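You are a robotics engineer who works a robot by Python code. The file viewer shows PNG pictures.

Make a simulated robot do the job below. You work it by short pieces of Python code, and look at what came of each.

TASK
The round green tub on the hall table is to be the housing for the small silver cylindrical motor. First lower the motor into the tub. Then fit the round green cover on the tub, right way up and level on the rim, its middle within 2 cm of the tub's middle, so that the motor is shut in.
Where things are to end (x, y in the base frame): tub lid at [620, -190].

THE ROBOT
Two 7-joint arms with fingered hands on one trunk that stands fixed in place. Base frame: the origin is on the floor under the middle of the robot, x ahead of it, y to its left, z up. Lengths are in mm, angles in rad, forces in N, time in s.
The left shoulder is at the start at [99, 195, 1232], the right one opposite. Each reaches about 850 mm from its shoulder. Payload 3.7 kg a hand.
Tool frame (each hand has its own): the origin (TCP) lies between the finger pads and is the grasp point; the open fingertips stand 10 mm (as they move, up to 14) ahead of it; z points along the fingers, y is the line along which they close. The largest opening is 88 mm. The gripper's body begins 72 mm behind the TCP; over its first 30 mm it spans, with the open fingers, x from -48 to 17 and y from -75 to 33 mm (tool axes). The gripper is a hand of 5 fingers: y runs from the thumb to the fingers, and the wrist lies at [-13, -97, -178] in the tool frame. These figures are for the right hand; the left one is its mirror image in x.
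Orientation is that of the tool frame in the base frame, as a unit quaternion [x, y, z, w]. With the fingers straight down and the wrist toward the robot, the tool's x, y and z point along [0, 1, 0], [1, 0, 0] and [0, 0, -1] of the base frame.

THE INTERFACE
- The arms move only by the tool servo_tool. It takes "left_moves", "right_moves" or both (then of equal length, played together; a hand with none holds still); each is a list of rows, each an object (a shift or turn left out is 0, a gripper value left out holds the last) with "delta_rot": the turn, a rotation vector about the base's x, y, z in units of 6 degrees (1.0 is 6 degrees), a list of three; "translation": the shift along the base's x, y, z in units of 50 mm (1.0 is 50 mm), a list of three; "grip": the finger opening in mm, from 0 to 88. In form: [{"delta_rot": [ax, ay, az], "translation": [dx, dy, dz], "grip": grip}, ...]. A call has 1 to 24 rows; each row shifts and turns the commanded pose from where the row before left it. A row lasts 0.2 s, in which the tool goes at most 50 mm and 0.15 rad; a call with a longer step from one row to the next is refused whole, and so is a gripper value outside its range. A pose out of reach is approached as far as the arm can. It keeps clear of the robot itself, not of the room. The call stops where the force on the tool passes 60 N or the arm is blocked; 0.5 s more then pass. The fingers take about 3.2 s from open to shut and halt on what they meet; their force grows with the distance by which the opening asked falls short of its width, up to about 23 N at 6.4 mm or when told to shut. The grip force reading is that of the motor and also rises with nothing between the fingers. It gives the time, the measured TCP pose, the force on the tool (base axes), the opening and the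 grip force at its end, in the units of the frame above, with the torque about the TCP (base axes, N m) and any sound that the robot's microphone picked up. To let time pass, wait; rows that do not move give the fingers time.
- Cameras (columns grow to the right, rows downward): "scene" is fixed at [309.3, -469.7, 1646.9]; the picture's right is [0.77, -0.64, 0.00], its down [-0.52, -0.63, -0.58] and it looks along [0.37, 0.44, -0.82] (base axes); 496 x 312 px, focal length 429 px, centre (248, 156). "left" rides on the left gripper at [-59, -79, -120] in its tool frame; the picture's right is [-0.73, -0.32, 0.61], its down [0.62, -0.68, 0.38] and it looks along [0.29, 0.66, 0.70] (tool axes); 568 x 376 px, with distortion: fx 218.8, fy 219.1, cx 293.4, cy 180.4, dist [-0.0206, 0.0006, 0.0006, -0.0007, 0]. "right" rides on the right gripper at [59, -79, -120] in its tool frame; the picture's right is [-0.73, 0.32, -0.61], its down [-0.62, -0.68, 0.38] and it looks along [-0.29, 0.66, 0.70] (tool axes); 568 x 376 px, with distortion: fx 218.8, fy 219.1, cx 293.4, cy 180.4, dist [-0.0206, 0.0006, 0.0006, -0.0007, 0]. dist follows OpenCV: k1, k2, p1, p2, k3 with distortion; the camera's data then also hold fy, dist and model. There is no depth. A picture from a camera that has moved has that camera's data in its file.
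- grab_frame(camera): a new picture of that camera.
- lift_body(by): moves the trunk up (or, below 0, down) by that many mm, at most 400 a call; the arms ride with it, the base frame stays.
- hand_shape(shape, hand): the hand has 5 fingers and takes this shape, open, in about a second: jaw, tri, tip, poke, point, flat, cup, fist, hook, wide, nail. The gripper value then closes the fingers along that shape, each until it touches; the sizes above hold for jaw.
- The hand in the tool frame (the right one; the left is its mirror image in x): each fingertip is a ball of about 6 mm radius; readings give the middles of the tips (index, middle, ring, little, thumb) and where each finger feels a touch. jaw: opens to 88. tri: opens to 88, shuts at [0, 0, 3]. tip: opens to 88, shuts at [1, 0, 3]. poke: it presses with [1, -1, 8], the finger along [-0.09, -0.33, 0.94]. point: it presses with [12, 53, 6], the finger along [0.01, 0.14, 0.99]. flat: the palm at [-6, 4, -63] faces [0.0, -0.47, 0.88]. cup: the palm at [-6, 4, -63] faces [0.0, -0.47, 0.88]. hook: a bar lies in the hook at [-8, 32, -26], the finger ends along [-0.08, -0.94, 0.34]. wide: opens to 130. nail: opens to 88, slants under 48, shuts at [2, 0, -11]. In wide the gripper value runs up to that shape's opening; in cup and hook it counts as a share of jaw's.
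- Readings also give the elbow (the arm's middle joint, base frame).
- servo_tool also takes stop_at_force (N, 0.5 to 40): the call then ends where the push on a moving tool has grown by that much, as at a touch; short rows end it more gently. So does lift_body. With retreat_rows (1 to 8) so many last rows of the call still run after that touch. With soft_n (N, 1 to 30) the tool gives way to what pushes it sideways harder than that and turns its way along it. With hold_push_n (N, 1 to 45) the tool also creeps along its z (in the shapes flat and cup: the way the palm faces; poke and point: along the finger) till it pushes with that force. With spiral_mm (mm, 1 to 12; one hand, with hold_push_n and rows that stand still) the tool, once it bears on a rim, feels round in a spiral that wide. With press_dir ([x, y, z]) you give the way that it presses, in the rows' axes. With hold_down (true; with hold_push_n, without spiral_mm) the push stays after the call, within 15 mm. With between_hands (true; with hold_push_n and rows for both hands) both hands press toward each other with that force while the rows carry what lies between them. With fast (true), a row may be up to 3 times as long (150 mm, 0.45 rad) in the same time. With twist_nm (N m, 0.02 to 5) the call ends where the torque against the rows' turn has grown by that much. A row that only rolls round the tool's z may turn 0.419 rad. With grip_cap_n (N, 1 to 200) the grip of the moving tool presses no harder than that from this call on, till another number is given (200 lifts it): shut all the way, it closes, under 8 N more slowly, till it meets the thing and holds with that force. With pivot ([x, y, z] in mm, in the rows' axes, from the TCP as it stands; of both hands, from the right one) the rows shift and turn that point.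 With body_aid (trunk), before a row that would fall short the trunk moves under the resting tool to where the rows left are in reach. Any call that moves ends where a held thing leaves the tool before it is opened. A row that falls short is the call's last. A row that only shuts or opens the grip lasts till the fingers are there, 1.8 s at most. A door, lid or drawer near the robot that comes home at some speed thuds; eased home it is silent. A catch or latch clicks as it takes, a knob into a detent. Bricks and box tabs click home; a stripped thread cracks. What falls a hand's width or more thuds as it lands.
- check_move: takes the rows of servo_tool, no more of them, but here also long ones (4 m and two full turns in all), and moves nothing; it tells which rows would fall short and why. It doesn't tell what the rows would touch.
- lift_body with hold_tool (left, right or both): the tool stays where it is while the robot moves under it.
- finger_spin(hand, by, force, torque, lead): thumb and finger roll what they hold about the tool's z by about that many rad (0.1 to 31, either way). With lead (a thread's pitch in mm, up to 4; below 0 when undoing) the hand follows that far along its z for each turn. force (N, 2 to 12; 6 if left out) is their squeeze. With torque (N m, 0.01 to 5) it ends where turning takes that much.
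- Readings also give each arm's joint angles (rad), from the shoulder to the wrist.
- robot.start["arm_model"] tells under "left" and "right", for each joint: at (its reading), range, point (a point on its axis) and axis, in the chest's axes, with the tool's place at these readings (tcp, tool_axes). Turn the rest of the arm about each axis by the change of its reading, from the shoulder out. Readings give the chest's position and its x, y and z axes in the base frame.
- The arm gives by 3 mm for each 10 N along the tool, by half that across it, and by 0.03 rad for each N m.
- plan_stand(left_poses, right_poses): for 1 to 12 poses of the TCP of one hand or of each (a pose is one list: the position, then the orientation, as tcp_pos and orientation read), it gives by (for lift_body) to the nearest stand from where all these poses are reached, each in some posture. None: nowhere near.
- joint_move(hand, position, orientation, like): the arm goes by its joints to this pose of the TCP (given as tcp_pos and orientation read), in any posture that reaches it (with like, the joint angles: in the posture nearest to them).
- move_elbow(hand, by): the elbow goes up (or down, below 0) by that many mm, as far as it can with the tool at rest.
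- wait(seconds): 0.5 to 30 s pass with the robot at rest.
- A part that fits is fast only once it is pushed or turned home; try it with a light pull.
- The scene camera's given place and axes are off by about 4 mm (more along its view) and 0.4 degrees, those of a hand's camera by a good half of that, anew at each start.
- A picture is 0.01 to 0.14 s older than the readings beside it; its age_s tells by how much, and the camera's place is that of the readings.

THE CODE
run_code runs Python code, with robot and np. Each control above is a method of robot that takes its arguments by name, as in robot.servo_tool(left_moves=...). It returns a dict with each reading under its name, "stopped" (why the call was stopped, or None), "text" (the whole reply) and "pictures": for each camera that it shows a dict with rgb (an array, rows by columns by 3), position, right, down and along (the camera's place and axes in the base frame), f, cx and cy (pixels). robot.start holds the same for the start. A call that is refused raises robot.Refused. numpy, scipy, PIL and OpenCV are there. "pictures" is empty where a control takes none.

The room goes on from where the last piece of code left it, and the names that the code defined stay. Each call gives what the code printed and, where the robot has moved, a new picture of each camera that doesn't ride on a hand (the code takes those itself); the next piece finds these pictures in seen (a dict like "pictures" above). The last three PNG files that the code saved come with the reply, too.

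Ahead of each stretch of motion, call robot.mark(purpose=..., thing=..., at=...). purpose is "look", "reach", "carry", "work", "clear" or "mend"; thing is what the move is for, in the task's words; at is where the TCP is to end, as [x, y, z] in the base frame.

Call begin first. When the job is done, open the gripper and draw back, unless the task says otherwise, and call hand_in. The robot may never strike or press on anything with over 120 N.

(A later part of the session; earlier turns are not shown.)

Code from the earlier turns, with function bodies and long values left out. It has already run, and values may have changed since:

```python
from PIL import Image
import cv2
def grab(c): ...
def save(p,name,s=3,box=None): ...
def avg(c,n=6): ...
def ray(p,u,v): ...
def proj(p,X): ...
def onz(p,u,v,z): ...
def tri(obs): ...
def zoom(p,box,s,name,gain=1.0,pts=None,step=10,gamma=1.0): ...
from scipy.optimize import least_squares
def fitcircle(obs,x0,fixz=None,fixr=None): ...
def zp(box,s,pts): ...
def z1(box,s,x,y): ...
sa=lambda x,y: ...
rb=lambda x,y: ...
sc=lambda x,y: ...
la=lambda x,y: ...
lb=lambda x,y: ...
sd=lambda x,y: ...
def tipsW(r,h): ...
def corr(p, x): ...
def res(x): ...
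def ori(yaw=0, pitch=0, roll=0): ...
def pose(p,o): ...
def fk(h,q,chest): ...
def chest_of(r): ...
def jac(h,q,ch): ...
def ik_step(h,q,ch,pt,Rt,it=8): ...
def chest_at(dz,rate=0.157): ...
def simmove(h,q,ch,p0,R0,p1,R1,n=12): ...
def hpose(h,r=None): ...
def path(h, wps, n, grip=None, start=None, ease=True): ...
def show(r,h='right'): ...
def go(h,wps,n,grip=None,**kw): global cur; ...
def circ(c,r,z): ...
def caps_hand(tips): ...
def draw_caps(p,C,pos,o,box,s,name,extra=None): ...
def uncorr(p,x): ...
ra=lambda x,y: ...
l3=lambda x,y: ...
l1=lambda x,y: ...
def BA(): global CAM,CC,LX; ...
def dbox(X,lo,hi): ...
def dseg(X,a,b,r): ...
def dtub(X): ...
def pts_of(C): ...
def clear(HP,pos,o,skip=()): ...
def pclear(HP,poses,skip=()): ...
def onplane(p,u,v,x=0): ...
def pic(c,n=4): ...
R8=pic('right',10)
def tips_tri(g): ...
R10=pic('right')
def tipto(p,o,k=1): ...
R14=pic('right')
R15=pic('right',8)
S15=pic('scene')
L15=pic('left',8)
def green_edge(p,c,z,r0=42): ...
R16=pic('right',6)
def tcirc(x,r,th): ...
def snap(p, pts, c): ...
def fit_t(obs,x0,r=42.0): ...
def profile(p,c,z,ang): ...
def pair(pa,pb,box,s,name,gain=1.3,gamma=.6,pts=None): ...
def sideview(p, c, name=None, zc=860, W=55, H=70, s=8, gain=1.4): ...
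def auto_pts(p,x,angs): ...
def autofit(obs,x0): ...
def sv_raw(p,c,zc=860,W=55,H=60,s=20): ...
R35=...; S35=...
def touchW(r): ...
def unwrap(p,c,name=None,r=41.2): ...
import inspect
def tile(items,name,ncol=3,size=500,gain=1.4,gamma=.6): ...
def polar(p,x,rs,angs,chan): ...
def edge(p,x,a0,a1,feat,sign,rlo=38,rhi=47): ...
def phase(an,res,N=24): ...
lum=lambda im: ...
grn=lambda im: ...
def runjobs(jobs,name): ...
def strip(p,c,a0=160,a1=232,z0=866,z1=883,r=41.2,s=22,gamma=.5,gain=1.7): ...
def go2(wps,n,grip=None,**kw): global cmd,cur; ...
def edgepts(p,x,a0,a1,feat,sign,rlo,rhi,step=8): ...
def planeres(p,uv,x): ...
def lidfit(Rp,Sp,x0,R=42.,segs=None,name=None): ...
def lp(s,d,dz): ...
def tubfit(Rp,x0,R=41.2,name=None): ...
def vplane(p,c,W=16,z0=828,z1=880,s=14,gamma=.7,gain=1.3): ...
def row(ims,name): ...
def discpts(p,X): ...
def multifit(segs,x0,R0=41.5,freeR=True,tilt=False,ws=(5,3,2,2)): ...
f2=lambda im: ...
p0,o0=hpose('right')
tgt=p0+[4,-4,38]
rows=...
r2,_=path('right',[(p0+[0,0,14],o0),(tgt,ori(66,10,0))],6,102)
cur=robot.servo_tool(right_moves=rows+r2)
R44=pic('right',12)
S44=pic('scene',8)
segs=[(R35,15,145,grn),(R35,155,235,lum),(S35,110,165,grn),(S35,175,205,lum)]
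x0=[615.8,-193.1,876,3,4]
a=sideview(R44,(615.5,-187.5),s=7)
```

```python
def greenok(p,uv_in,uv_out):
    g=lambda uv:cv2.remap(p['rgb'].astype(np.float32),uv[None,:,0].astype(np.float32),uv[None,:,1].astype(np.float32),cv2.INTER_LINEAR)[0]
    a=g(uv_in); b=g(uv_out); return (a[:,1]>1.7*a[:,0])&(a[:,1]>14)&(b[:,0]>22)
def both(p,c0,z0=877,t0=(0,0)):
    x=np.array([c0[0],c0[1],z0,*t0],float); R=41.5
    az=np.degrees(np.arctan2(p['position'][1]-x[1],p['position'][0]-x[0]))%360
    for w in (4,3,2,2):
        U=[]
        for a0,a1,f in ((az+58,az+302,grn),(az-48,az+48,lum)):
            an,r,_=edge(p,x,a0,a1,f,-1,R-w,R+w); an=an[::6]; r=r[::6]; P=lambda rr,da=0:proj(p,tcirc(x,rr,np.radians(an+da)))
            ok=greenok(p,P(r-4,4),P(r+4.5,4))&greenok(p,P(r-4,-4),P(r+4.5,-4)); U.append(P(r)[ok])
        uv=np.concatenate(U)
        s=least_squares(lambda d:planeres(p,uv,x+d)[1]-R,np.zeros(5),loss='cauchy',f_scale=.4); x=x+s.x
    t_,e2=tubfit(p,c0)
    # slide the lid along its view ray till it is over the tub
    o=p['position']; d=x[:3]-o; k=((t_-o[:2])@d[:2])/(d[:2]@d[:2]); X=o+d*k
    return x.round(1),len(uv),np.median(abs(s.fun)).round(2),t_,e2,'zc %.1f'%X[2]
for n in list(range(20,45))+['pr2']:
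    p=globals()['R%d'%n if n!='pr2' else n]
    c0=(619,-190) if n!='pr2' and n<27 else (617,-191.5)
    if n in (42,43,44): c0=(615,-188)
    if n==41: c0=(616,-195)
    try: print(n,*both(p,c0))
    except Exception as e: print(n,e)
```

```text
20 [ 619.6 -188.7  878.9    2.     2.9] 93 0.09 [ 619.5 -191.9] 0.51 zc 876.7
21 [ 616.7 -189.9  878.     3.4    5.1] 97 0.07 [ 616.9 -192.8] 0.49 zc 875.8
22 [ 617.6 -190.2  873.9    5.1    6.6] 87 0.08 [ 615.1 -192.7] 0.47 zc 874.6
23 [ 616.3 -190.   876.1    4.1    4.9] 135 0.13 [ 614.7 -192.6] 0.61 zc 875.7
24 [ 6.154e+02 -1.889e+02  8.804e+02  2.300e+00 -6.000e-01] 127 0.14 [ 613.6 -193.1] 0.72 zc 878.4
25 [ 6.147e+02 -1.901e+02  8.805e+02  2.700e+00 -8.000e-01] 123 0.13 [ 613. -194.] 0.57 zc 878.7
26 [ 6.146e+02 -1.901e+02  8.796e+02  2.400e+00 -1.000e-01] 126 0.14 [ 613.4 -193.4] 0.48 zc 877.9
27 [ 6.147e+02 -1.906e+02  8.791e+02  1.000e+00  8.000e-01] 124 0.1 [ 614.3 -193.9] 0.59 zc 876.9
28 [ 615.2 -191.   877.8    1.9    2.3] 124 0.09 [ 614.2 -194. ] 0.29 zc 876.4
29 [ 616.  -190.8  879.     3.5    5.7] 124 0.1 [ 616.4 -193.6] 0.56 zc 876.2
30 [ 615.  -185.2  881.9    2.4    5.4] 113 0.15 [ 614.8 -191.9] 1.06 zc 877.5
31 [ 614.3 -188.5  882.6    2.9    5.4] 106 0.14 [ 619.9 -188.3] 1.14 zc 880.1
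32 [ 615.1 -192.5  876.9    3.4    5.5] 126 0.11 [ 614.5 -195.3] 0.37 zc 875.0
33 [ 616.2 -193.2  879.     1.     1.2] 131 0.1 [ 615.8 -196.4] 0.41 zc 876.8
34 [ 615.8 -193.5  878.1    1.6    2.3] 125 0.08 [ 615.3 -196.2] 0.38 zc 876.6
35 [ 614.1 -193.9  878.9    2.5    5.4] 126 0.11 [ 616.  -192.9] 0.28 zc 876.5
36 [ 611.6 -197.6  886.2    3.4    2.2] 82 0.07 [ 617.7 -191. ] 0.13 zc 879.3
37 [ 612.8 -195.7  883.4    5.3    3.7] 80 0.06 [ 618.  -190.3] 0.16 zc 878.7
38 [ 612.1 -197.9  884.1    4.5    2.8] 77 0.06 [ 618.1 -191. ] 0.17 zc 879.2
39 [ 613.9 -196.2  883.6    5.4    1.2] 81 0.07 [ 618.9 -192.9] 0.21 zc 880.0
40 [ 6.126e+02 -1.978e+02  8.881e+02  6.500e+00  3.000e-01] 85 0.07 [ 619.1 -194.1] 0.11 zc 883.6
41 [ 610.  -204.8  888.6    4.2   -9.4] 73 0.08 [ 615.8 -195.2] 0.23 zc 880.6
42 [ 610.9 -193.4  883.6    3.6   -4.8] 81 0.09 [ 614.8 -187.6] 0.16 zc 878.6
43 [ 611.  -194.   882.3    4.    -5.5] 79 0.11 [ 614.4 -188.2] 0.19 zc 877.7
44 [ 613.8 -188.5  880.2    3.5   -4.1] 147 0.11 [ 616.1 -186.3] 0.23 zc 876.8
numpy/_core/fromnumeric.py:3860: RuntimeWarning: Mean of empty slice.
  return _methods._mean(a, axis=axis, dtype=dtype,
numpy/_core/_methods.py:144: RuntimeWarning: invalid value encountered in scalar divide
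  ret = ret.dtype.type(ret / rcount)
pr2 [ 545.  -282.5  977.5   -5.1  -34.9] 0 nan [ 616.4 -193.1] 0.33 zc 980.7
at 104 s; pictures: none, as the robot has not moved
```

```python
TC=np.array([615,-188.]); yaw=126
oT=ori(yaw,-8,0); uf=np.array([np.cos(np.radians(yaw)),np.sin(np.radians(yaw)),0]); xt=oT.apply([1,0,0])
pT=np.r_[TC,869.5]-1.4*uf+4*xt; print(pT)
p0,o0=hpose('right')
W=[(np.r_[TC,893]+3*ori(112,-3,0).apply([1,0,0])-1.5*uf,ori(112,-3,0)),(pT,oT)]
rows,poses=path('right',W,13,102)
print(robot.check_move(right_moves=rows)['text'])
tips=np.array(cur['right_fingertips'])
for p,o in poses:
    X=o.apply(np.r_[tips,[[1,-45,-22]]])+p; print(np.linalg.norm(X[:,:2]-TC,axis=1).round(0),X[:,2].round(0))
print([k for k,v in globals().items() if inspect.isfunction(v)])
print(robot.start['arm_model']['right'])
```

```text
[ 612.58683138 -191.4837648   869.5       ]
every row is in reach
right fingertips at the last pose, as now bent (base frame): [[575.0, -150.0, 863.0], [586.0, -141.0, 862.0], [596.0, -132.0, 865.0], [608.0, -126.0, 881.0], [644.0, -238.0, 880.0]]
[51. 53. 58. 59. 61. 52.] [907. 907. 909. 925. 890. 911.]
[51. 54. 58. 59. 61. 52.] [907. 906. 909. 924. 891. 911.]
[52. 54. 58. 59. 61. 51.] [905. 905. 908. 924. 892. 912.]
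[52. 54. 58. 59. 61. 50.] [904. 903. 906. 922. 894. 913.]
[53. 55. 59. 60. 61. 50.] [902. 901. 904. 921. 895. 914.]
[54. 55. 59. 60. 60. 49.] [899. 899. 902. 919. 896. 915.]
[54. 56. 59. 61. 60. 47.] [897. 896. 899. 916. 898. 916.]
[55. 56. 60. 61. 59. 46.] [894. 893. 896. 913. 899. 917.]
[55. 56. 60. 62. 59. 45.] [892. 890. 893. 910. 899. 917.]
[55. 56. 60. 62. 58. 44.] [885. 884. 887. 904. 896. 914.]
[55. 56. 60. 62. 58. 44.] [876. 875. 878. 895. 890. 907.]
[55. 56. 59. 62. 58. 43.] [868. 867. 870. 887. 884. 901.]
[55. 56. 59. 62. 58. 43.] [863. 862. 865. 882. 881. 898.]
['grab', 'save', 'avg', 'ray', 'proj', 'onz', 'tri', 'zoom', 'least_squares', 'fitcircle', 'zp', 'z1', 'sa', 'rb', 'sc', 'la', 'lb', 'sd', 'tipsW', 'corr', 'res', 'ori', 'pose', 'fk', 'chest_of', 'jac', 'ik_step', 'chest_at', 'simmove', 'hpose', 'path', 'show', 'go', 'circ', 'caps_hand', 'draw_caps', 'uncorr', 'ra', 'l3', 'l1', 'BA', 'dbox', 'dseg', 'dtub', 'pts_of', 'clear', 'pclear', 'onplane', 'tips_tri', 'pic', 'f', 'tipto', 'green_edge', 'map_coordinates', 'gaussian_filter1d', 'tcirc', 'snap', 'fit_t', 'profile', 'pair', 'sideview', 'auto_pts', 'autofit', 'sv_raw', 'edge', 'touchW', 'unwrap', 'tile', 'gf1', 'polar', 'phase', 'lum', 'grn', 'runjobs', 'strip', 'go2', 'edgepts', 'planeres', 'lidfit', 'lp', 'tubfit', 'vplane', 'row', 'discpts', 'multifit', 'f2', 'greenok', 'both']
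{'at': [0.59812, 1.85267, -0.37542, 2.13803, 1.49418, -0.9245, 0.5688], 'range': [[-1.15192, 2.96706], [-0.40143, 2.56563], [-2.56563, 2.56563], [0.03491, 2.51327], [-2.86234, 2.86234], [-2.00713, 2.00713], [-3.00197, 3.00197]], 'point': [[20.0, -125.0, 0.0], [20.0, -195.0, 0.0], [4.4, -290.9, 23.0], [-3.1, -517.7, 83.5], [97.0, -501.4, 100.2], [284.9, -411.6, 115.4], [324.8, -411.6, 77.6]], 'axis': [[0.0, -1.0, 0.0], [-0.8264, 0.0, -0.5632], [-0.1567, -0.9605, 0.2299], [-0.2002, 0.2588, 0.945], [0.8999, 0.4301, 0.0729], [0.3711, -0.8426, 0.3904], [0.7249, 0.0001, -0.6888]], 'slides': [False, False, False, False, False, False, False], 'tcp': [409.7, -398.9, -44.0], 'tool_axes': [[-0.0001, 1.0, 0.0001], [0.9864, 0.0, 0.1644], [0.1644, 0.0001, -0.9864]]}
at 104 s; pictures: scene
```

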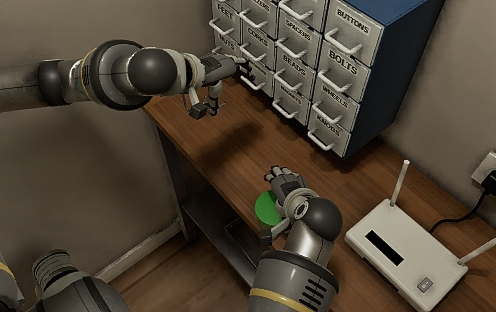

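```python
robot.mark(purpose='mend',thing='round green cover',at=[float(v) for v in pT])
cur=robot.servo_tool(right_moves=rows); show(cur)
R45=pic('right',12); S45=pic('scene',8)
tile([(n,(615,-188,862),65) for n in ['R45','S45']],'b.png',2,800,gain=1.5)
strip(R45,(615,-188),210,330,864,888,s=14,gamma=.7)[0].save('c.png')
print(tipsW(cur,'right').round(1))
```

```text
time: 107.3
right_tcp_pos: [611.4, -191.7, 870.0]
right_orientation: [-0.308, 0.949, -0.068, 0.024]
right_wrist_force: [-0.3, 0.3, -1.1]
right_wrist_torque: [0.04, 0.0, 0.0]
right_finger_gap: 102.4
right_gripper_force: 0.1
right_shape: wide
right_fingertips: [[4.9, 56.0, -1.7], [-8.4, 57.3, -0.7], [-23.1, 57.6, -3.6], [-36.4, 52.5, -20.4], [0.1, -57.5, -3.4]]
right_joint angles: [1.25, 0.578, -1.007, 1.18, 1.559, -1.672, -1.705]
right_elbow: [373.5, -355.6, 1066.0]
right joints allow a turn about the tool's z of: [3.316, -1.571]
trunk travel left (down, up): [-225.0, 191.0]
chest position: [98.7, 0.2, 1209.7]
chest axes: [[0.9732, 0.0, -0.2301], [0.0, 1.0, 0.0], [0.2301, 0.0, 0.9732]]
stops so far: 1
[[ 574.8 -149.5  863.6]
 [ 584.8 -140.8  862.5]
 [ 596.3 -131.6  865.4]
 [ 608.6 -125.9  882.8]
 [ 644.4 -237.4  881.6]]
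at 107 s; pictures: scene, b.png, c.png
```

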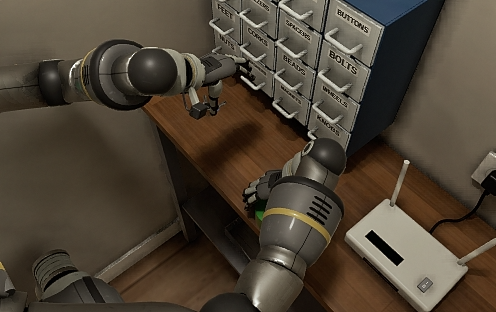

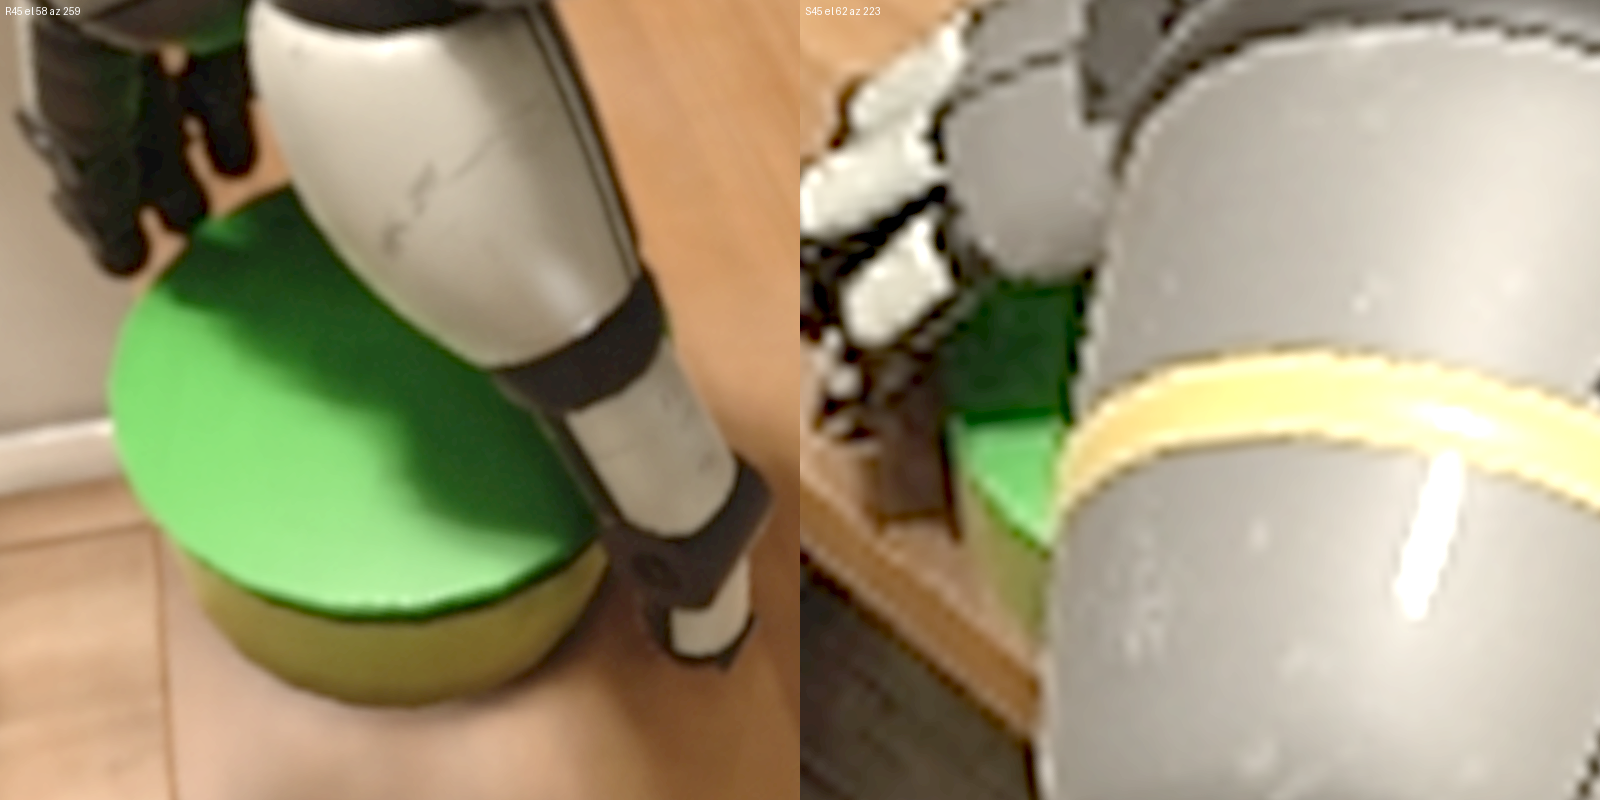

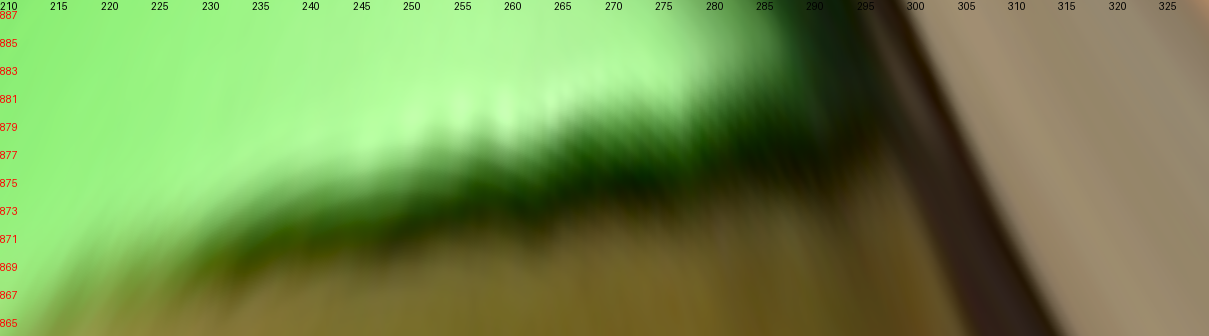

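```python
print(multifit([(R45,105,205,grn),(R45,222,290,lum)],[614,-188.5,877,3,-4],41.5,False,True,ws=(3,2,2)))
print(multifit([(R45,105,205,grn),(R45,222,290,lum),(R44,25,160,grn),(R44,170,252,lum)],[614,-188.5,877,3,-4],41.5,False,True,ws=(3,2,2)))
print(tubfit(R45,(614,-188)))
```

```text
(array([ 613. , -188.9,  878.4,    4. ,   -4.6]), np.float64(41.5), np.float64(0.29))
(array([ 613.8, -189.1,  880.5,    3.8,   -3.9]), np.float64(41.5), np.float64(0.54))
(array([ 614.8, -186.4]), np.float64(0.67))
at 107 s; pictures: none, as the robot has not moved
```

```python
robot.mark(purpose='work',thing='round green cover',at=[float(v) for v in cur['right_tcp_pos']])
cur=robot.servo_tool(right_moves=[{'grip':66},{'grip':66},{'grip':66}],grip_cap_n=20); show(cur); TC=np.array([613.8,-188.2]); print(touchW(cur))
R46=pic('right',12); S46=pic('scene',4)
tile([(n,(615,-188,862),65) for n in ['R45','R46']],'b.png',2,800,gain=1.5)
a=strip(R45,TC,210,310,864,888,s=14,gamma=.7)[0]; b=strip(R46,TC,210,310,864,888,s=14,gamma=.7)[0]
out=Image.new('RGB',(a.width,a.height*2)); out.paste(a,(0,0)); out.paste(b,(0,a.height)); out.save('c.png')
print(multifit([(R46,150,205,grn),(R46,222,285,lum)],[614,-188.5,877,2,-2],41.5,False,True,ws=(4,3,2,2)))
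```

```text
time: 108.8
right_tcp_pos: [611.5, -191.8, 870.5]
right_orientation: [-0.308, 0.949, -0.07, 0.024]
right_wrist_force: [0.4, 1.0, 1.3]
right_mean force: [0.1, -0.06, 0.73]
right_wrist_torque: [-0.12, -0.04, -0.02]
right_finger_gap: 82.4
right_gripper_force: 20.5
right_shape: wide
right_fingertips: [[5.2, 43.3, 3.6], [-8.8, 43.9, 3.2], [-23.6, 40.1, -0.4], [-36.3, 36.9, -11.3], [0.4, -48.5, 1.4]]
right_touch: [[3.9, 40.3, 1.0], [-8.2, 40.2, 4.7], [-22.3, 36.2, 0.6], -, [1.4, -41.6, -6.5]]
right_joint angles: [1.25, 0.578, -1.005, 1.182, 1.559, -1.672, -1.703]
right_elbow: [373.5, -355.6, 1066.0]
right joints allow a turn about the tool's z of: [3.316, -1.571]
trunk travel left (down, up): [-225.0, 191.0]
chest position: [98.7, 0.3, 1209.6]
chest axes: [[0.9732, 0.0, -0.2302], [0.0, 1.0, -0.0001], [0.2302, 0.0001, 0.9732]]
stops so far: 1
[(39.0, 863.6), (37.7, 859.9), (38.8, 864.6), (42.1, 883.1)]
(array([ 614.5, -189.4,  875.9,    2.6,   -3.8]), np.float64(41.5), np.float64(0.12))
at 109 s; pictures: scene, b.png, c.png
```

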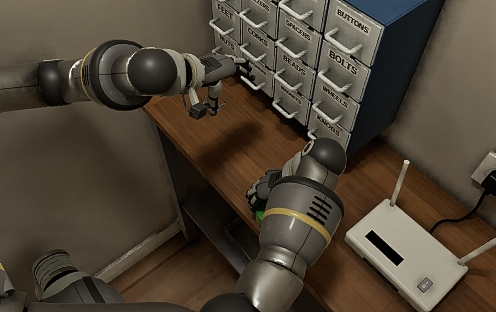

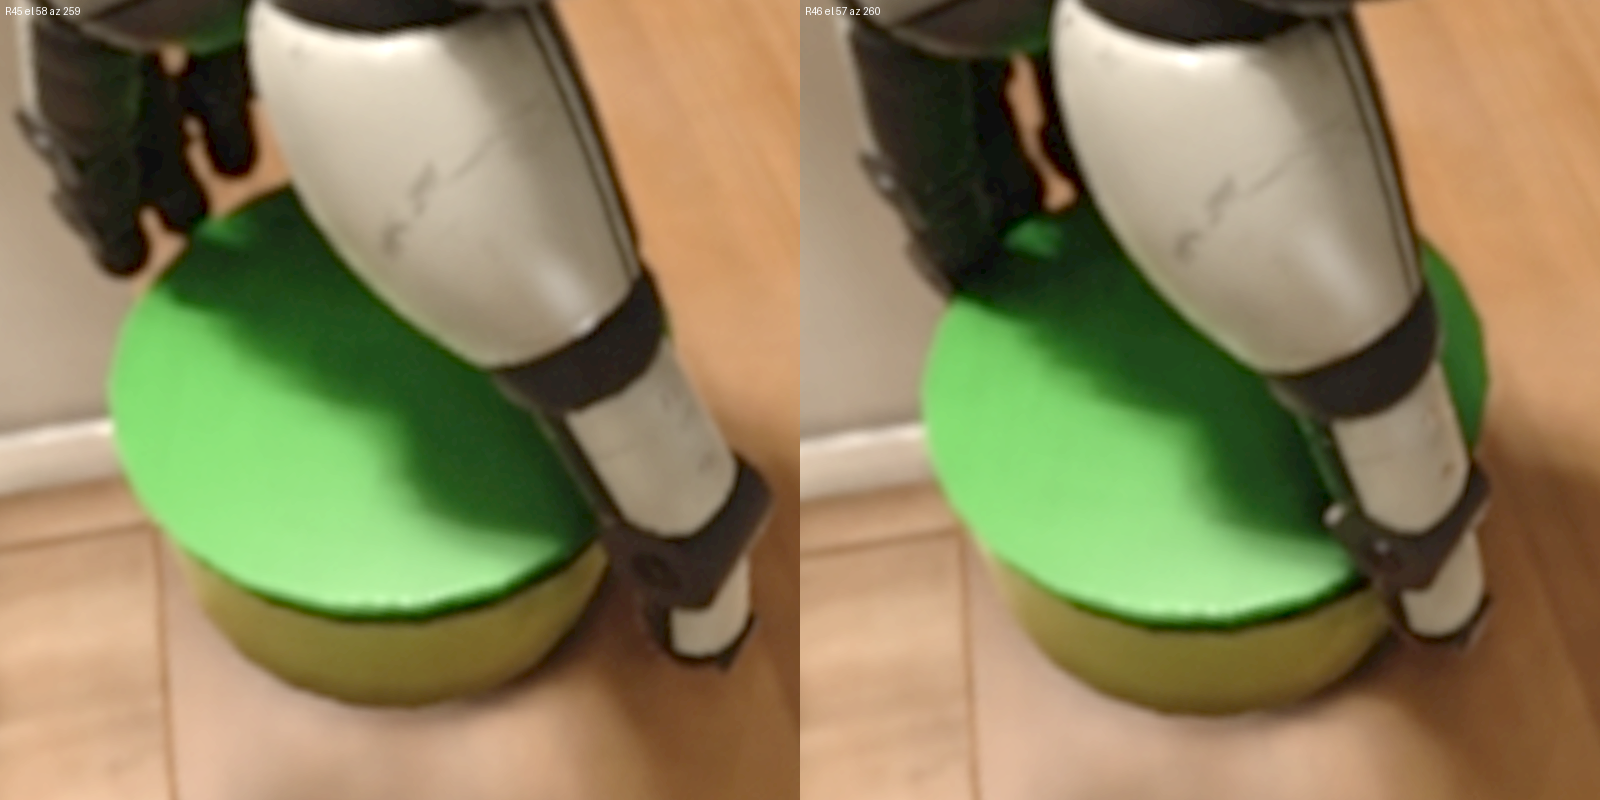

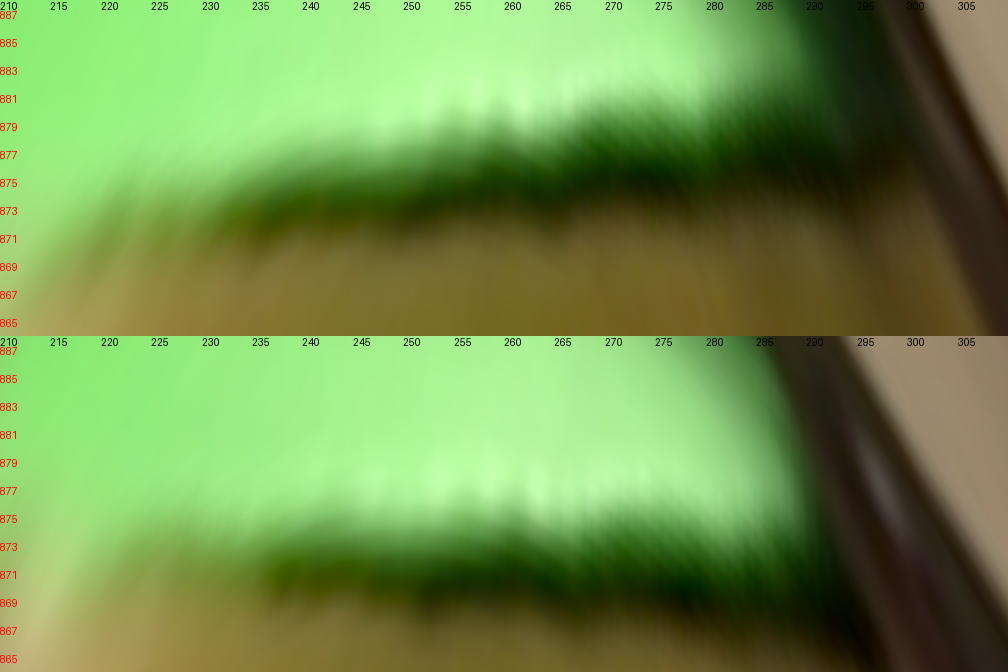

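```python
p0,o0=hpose('right'); axp=np.array([uf[1],-uf[0],0])
robot.mark(purpose='work',thing='round green cover',at=[float(v) for v in p0+[0,0,-6]])
rows=[{'delta_rot':[float(v) for v in axp*0.7/6],'grip':66} for _ in range(6)]+[{'grip':66} for _ in range(6)]
cur=robot.servo_tool(right_moves=rows,hold_push_n=28,press_dir=[0,0,-1]); show(cur); print(touchW(cur))
R47=pic('right',12); S47=pic('scene',4)
tile([(n,(615,-188,862),65) for n in ['R46','R47']],'b.png',2,800,gain=1.5)
print(multifit([(R46,150,205,grn),(R46,222,285,lum),(R46,-20,22,grn)],[614,-188.5,877,2,-2],41.5,False,True,ws=(4,3,2,2)))
print(multifit([(R47,150,205,grn),(R47,222,280,lum),(R47,-15,15,grn)],[614,-188.5,876,2,-2],41.5,False,True,ws=(4,3,2,2)))
```

```text
time: 111.4
right_tcp_pos: [612.4, -190.7, 865.5]
right_orientation: [-0.309, 0.95, -0.034, 0.018]
right_wrist_force: [-3.6, -0.2, 27.0]
right_mean force: [-3.73, -0.6, 26.96]
right_wrist_torque: [-0.14, -0.11, 0.07]
right_finger_gap: 80.8
right_gripper_force: 20.1
right_shape: wide
right_fingertips: [[5.6, 41.9, 3.2], [-9.6, 43.2, 3.6], [-23.1, 39.0, 0.7], [-36.3, 36.9, -11.3], [1.1, -49.4, 0.8]]
right_touch: [[5.5, 38.6, -12.9], [-9.4, 39.0, 3.0], [-20.6, 35.6, 0.1], -, [0.4, -42.2, -11.9]]
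right_joint angles: [1.244, 0.553, -0.984, 1.096, 1.597, -1.688, -1.768]
right_elbow: [378.7, -349.7, 1061.3]
right joints allow a turn about the tool's z of: [4.363, -1.396]
trunk travel left (down, up): [-225.0, 191.0]
chest position: [96.4, 0.6, 1210.7]
chest axes: [[0.9737, -0.0001, -0.2277], [0.0, 1.0, -0.0006], [0.2277, 0.0006, 0.9737]]
stops so far: 1
[(39.1, 875.4), (38.1, 859.7), (38.7, 863.0), (42.5, 880.6)]
(array([ 614.7, -190.1,  878. ,    4.1,   -3.5]), np.float64(41.5), np.float64(0.12))
(array([ 614.1, -188.4,  876.8,    1.3,   -3.1]), np.float64(41.5), np.float64(0.11))
at 111 s; pictures: scene, b.png
```

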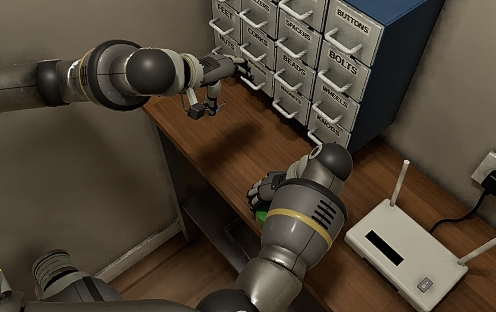

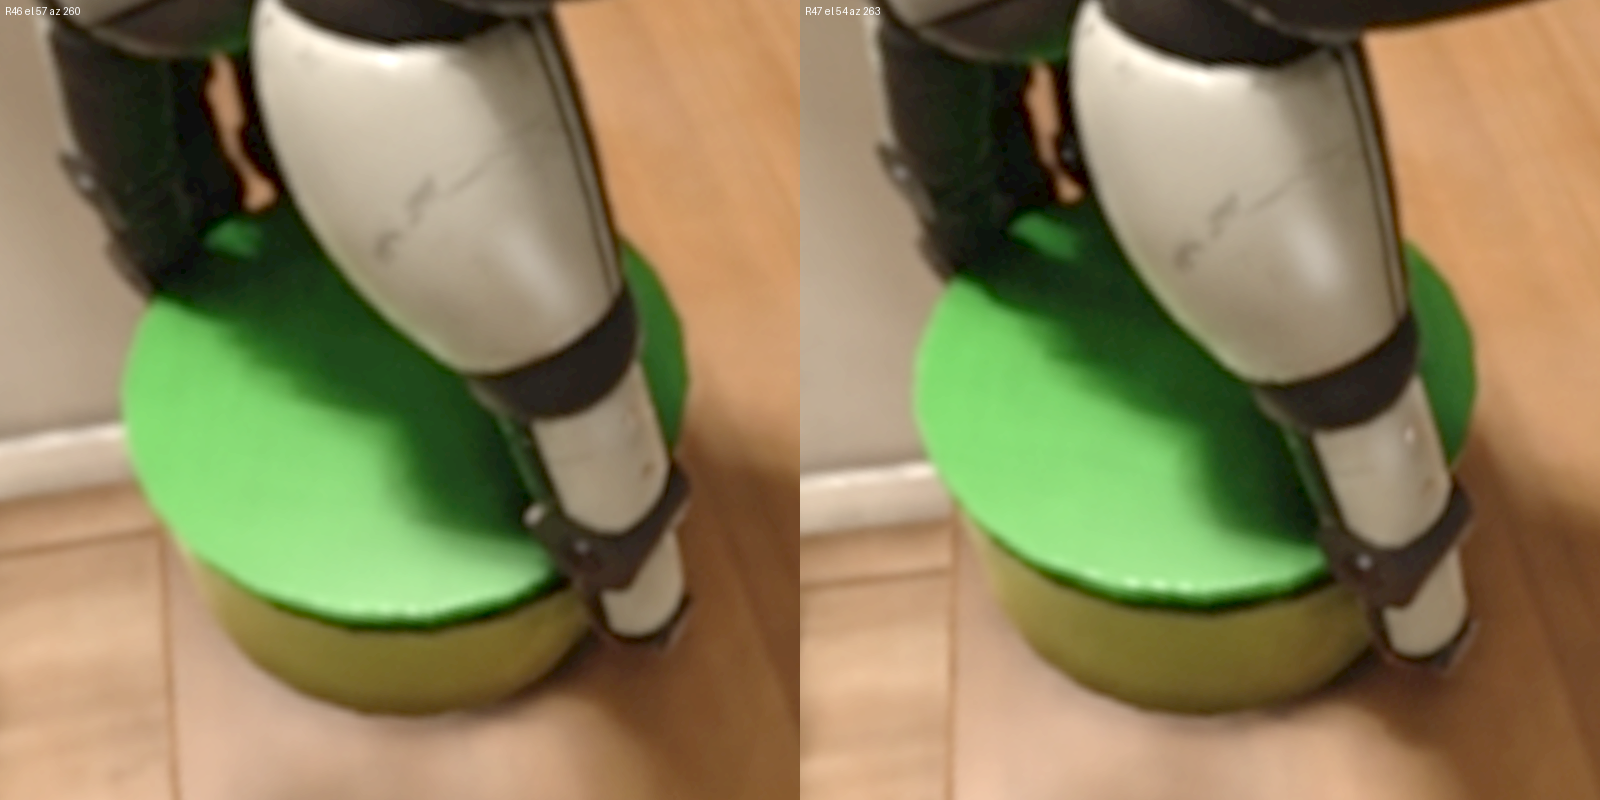

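```python
p0,o0=hpose('right')
robot.mark(purpose='work',thing='round green cover',at=[float(v) for v in p0+[0,0,-3]])
rows=[{'delta_rot':[float(v) for v in axp*0.55/6],'grip':66} for _ in range(6)]+[{'grip':66} for _ in range(5)]
cur=robot.servo_tool(right_moves=rows,hold_push_n=38,press_dir=[0,0,-1]); show(cur); print(touchW(cur))
R48=pic('right',12); S48=pic('scene',4)
tile([(n,(615,-188,862),65) for n in ['R47','R48']],'b.png',2,800,gain=1.5)
print(multifit([(R48,150,205,grn),(R48,222,280,lum),(R48,-15,15,grn)],[614,-188.5,876,1,-1],41.5,False,True,ws=(4,3,2,2)))
row([sideview(p,(614,-188.5),s=5) for p in (R46,R47,R48)],'a.png')
```

```text
time: 114.1
right_tcp_pos: [614.5, -192.0, 852.4]
right_orientation: [-0.308, 0.951, -0.003, 0.011]
right_wrist_force: [-1.1, -4.3, 36.4]
right_mean force: [-1.51, -3.05, 31.34]
right_wrist_torque: [0.0, -0.1, 0.01]
right_finger_gap: 80.4
right_gripper_force: 17.4
right_shape: wide
right_fingertips: [[5.8, 45.5, 1.5], [-8.6, 44.9, 3.1], [-23.0, 40.2, 0.3], [-36.3, 36.9, -11.3], [1.3, -54.8, 0.0]]
right_touch: [[6.8, 41.7, -22.9], [-8.7, 39.7, 2.4], [-21.0, 36.2, -0.4], [-35.0, 31.2, -23.4], [2.0, -39.8, -28.4]]
right_joint angles: [1.234, 0.522, -0.967, 0.993, 1.623, -1.696, -1.841]
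right_elbow: [383.3, -336.9, 1057.0]
right joints allow a turn about the tool's z of: [3.491, -1.222]
trunk travel left (down, up): [-225.0, 191.0]
chest position: [96.3, 0.5, 1209.9]
chest axes: [[0.9739, -0.0001, -0.227], [0.0, 1.0, -0.0004], [0.227, 0.0004, 0.9739]]
stops so far: 1
[(39.5, 874.6), (36.9, 849.7), (38.0, 852.7), (43.2, 876.1), (43.1, 881.3)]
(array([ 615.3, -189.6,  877.4,    1.1,   -2.7]), np.float64(41.5), np.float64(0.34))
at 114 s; pictures: scene, b.png, a.png
```

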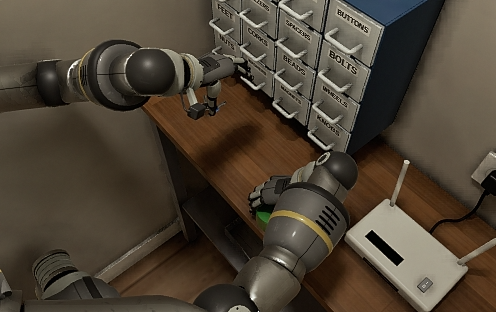

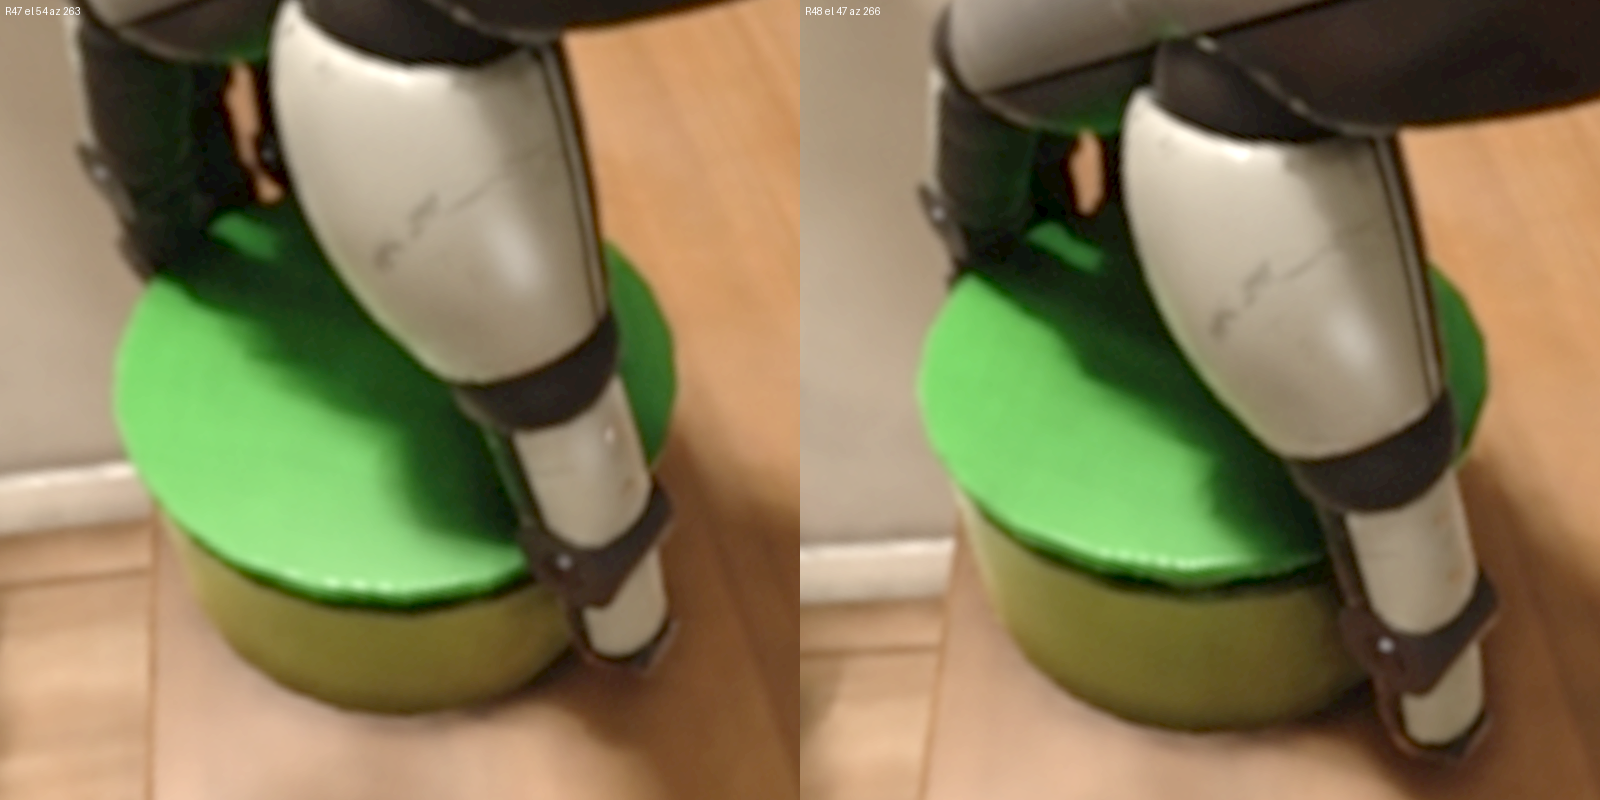

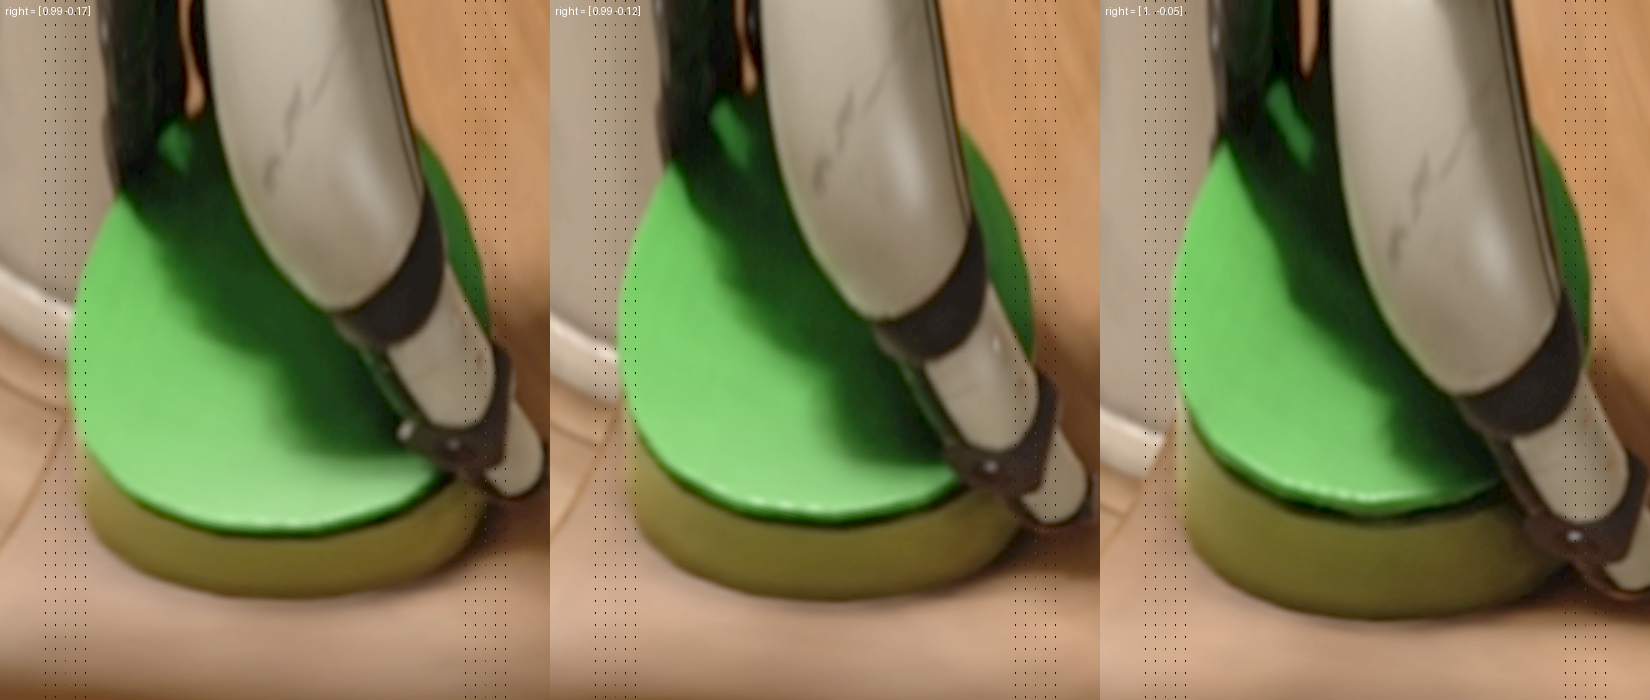

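```python
p0,o0=hpose('right')
robot.mark(purpose='mend',thing='round green cover',at=[613.,-192.5,878.])
rows=[{'translation':[0,0,d/50]} for d in (4,6,5)]+[{'translation':[0,0,d/50],'grip':100} for d in (.3,.3,.3,.3,.3,.5)]+[{'translation':[-.2/50,-.1/50,d/50],'grip':100} for d in (2,4,5,5,3)]
cur=robot.servo_tool(right_moves=rows); show(cur); print(touchW(cur)); print(tipsW(cur,'right').round(1))
R49=pic('right',12); S49=pic('scene',4)
tile([(n,(615,-188,862),65) for n in ['R45','R49']],'b.png',2,800,gain=1.5)
print(multifit([(R49,105,205,grn),(R49,222,290,lum)],[615,-189.5,877,3,-3],41.5,False,True,ws=(4,3,2,2)), tubfit(R49,(615,-189)))
```

```text
time: 118.2
right_tcp_pos: [611.1, -193.8, 868.9]
right_orientation: [-0.308, 0.951, -0.005, 0.003]
right_wrist_force: [-0.8, 0.1, 0.4]
right_wrist_torque: [0.0, 0.01, -0.01]
right_finger_gap: 107.2
right_gripper_force: 0.0
right_shape: wide
right_fingertips: [[4.9, 54.0, 0.5], [-9.7, 54.9, 0.4], [-23.3, 55.5, -3.0], [-36.3, 51.2, -17.7], [-0.2, -55.8, -3.0]]
right_joint angles: [1.241, 0.543, -0.949, 1.052, 1.63, -1.733, -1.787]
right_elbow: [379.2, -346.3, 1060.6]
right joints allow a turn about the tool's z of: [3.316, -1.396]
trunk travel left (down, up): [-225.0, 191.0]
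chest position: [98.7, -0.9, 1209.5]
chest axes: [[0.9731, 0.0, -0.2305], [0.0, 1.0, 0.0], [0.2305, 0.0, 0.9731]]
stops so far: 1
[]
[[ 575.5 -152.9  867.8]
 [ 586.8 -143.6  867.9]
 [ 597.4 -135.2  871.3]
 [ 610.3 -130.9  886.1]
 [ 643.9 -238.9  872.5]]
(array([ 622.8, -200.5,  891.5,    3.8,   -8.4]), np.float64(41.5), np.float64(0.44)) (array([ 621.6, -188.6]), np.float64(0.4))
at 119 s; pictures: scene, b.png
```

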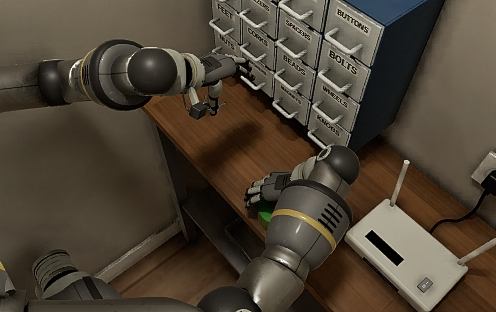

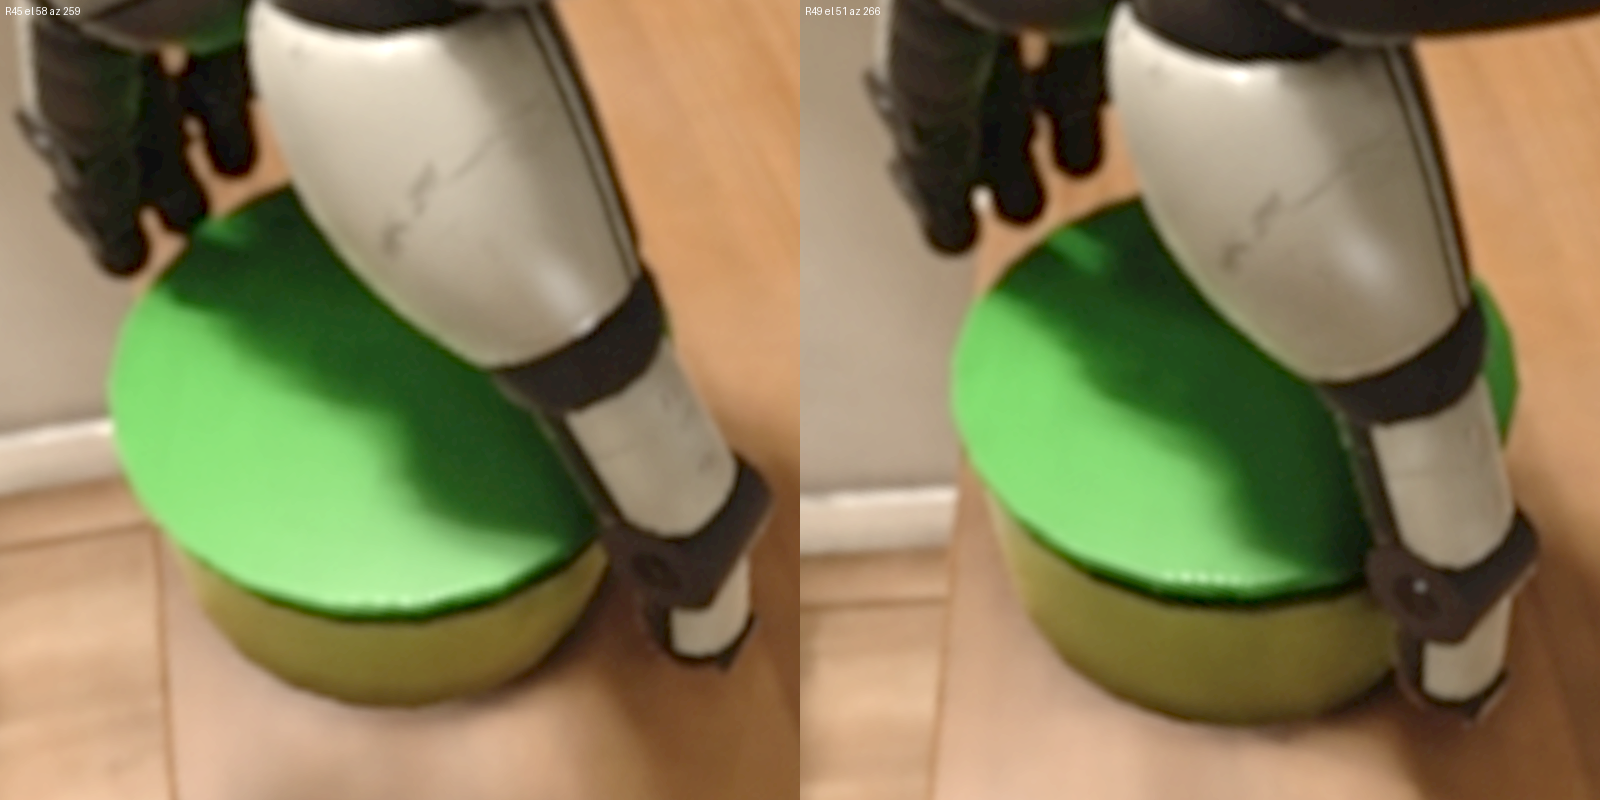

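```python
x49=multifit([(R49,112,205,grn),(R49,222,285,lum),(R49,-18,8,grn)],[621,-189.5,877,3,-3],41.5,False,True,ws=(4,3,2,2)); print(x49, tubfit(R49,(621,-189)))
print(multifit([(R49,112,205,grn),(R49,222,285,lum),(R49,-18,8,grn)],[621,-189.5,877,3,-3],42.0,False,True,ws=(4,3,2,2)))
runjobs([('lid near',R49,x49[0],222,288,lum,-1,40,44),('lid left',R49,x49[0],112,205,grn,-1,40,44),('bottom',R49,[621.5,-188.8,831,0,0],222,285,lum,1,39,44),('rim',R49,[621.5,-188.8,870.5,0,0],232,288,lum,1,39,44)],'a.png')
row([sideview(p,(621,-189.5),s=7) for p in (R49,)],'b.png')
```

```text
(array([ 619.8, -190.6,  877.5,    1.3,   -3.9]), np.float64(41.5), np.float64(0.26)) (array([ 621.4, -188.5]), np.float64(0.45))
(array([ 619.9, -189.4,  876.2,    1.3,   -3.9]), np.float64(42.0), np.float64(0.27))
lid near 41.52 [(20, (0.111, 11.4)), (24, (0.287, 11.1)), (28, (0.186, 10.6)), (32, (0.142, 10.8))]
lid left 41.49 [(20, (0.054, 2.0)), (24, (0.102, 12.9)), (28, (0.032, 8.5)), (32, (0.038, 7.0))]
bottom 42.85 [(20, (0.166, 2.8)), (24, (0.076, 1.8)), (28, (0.033, 4.2)), (32, (0.032, 2.2))]
rim 42.03 [(20, (0.093, 16.0)), (24, (0.123, 11.6)), (28, (0.043, 9.0)), (32, (0.032, 0.7))]
at 119 s; pictures: a.png, b.png
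```

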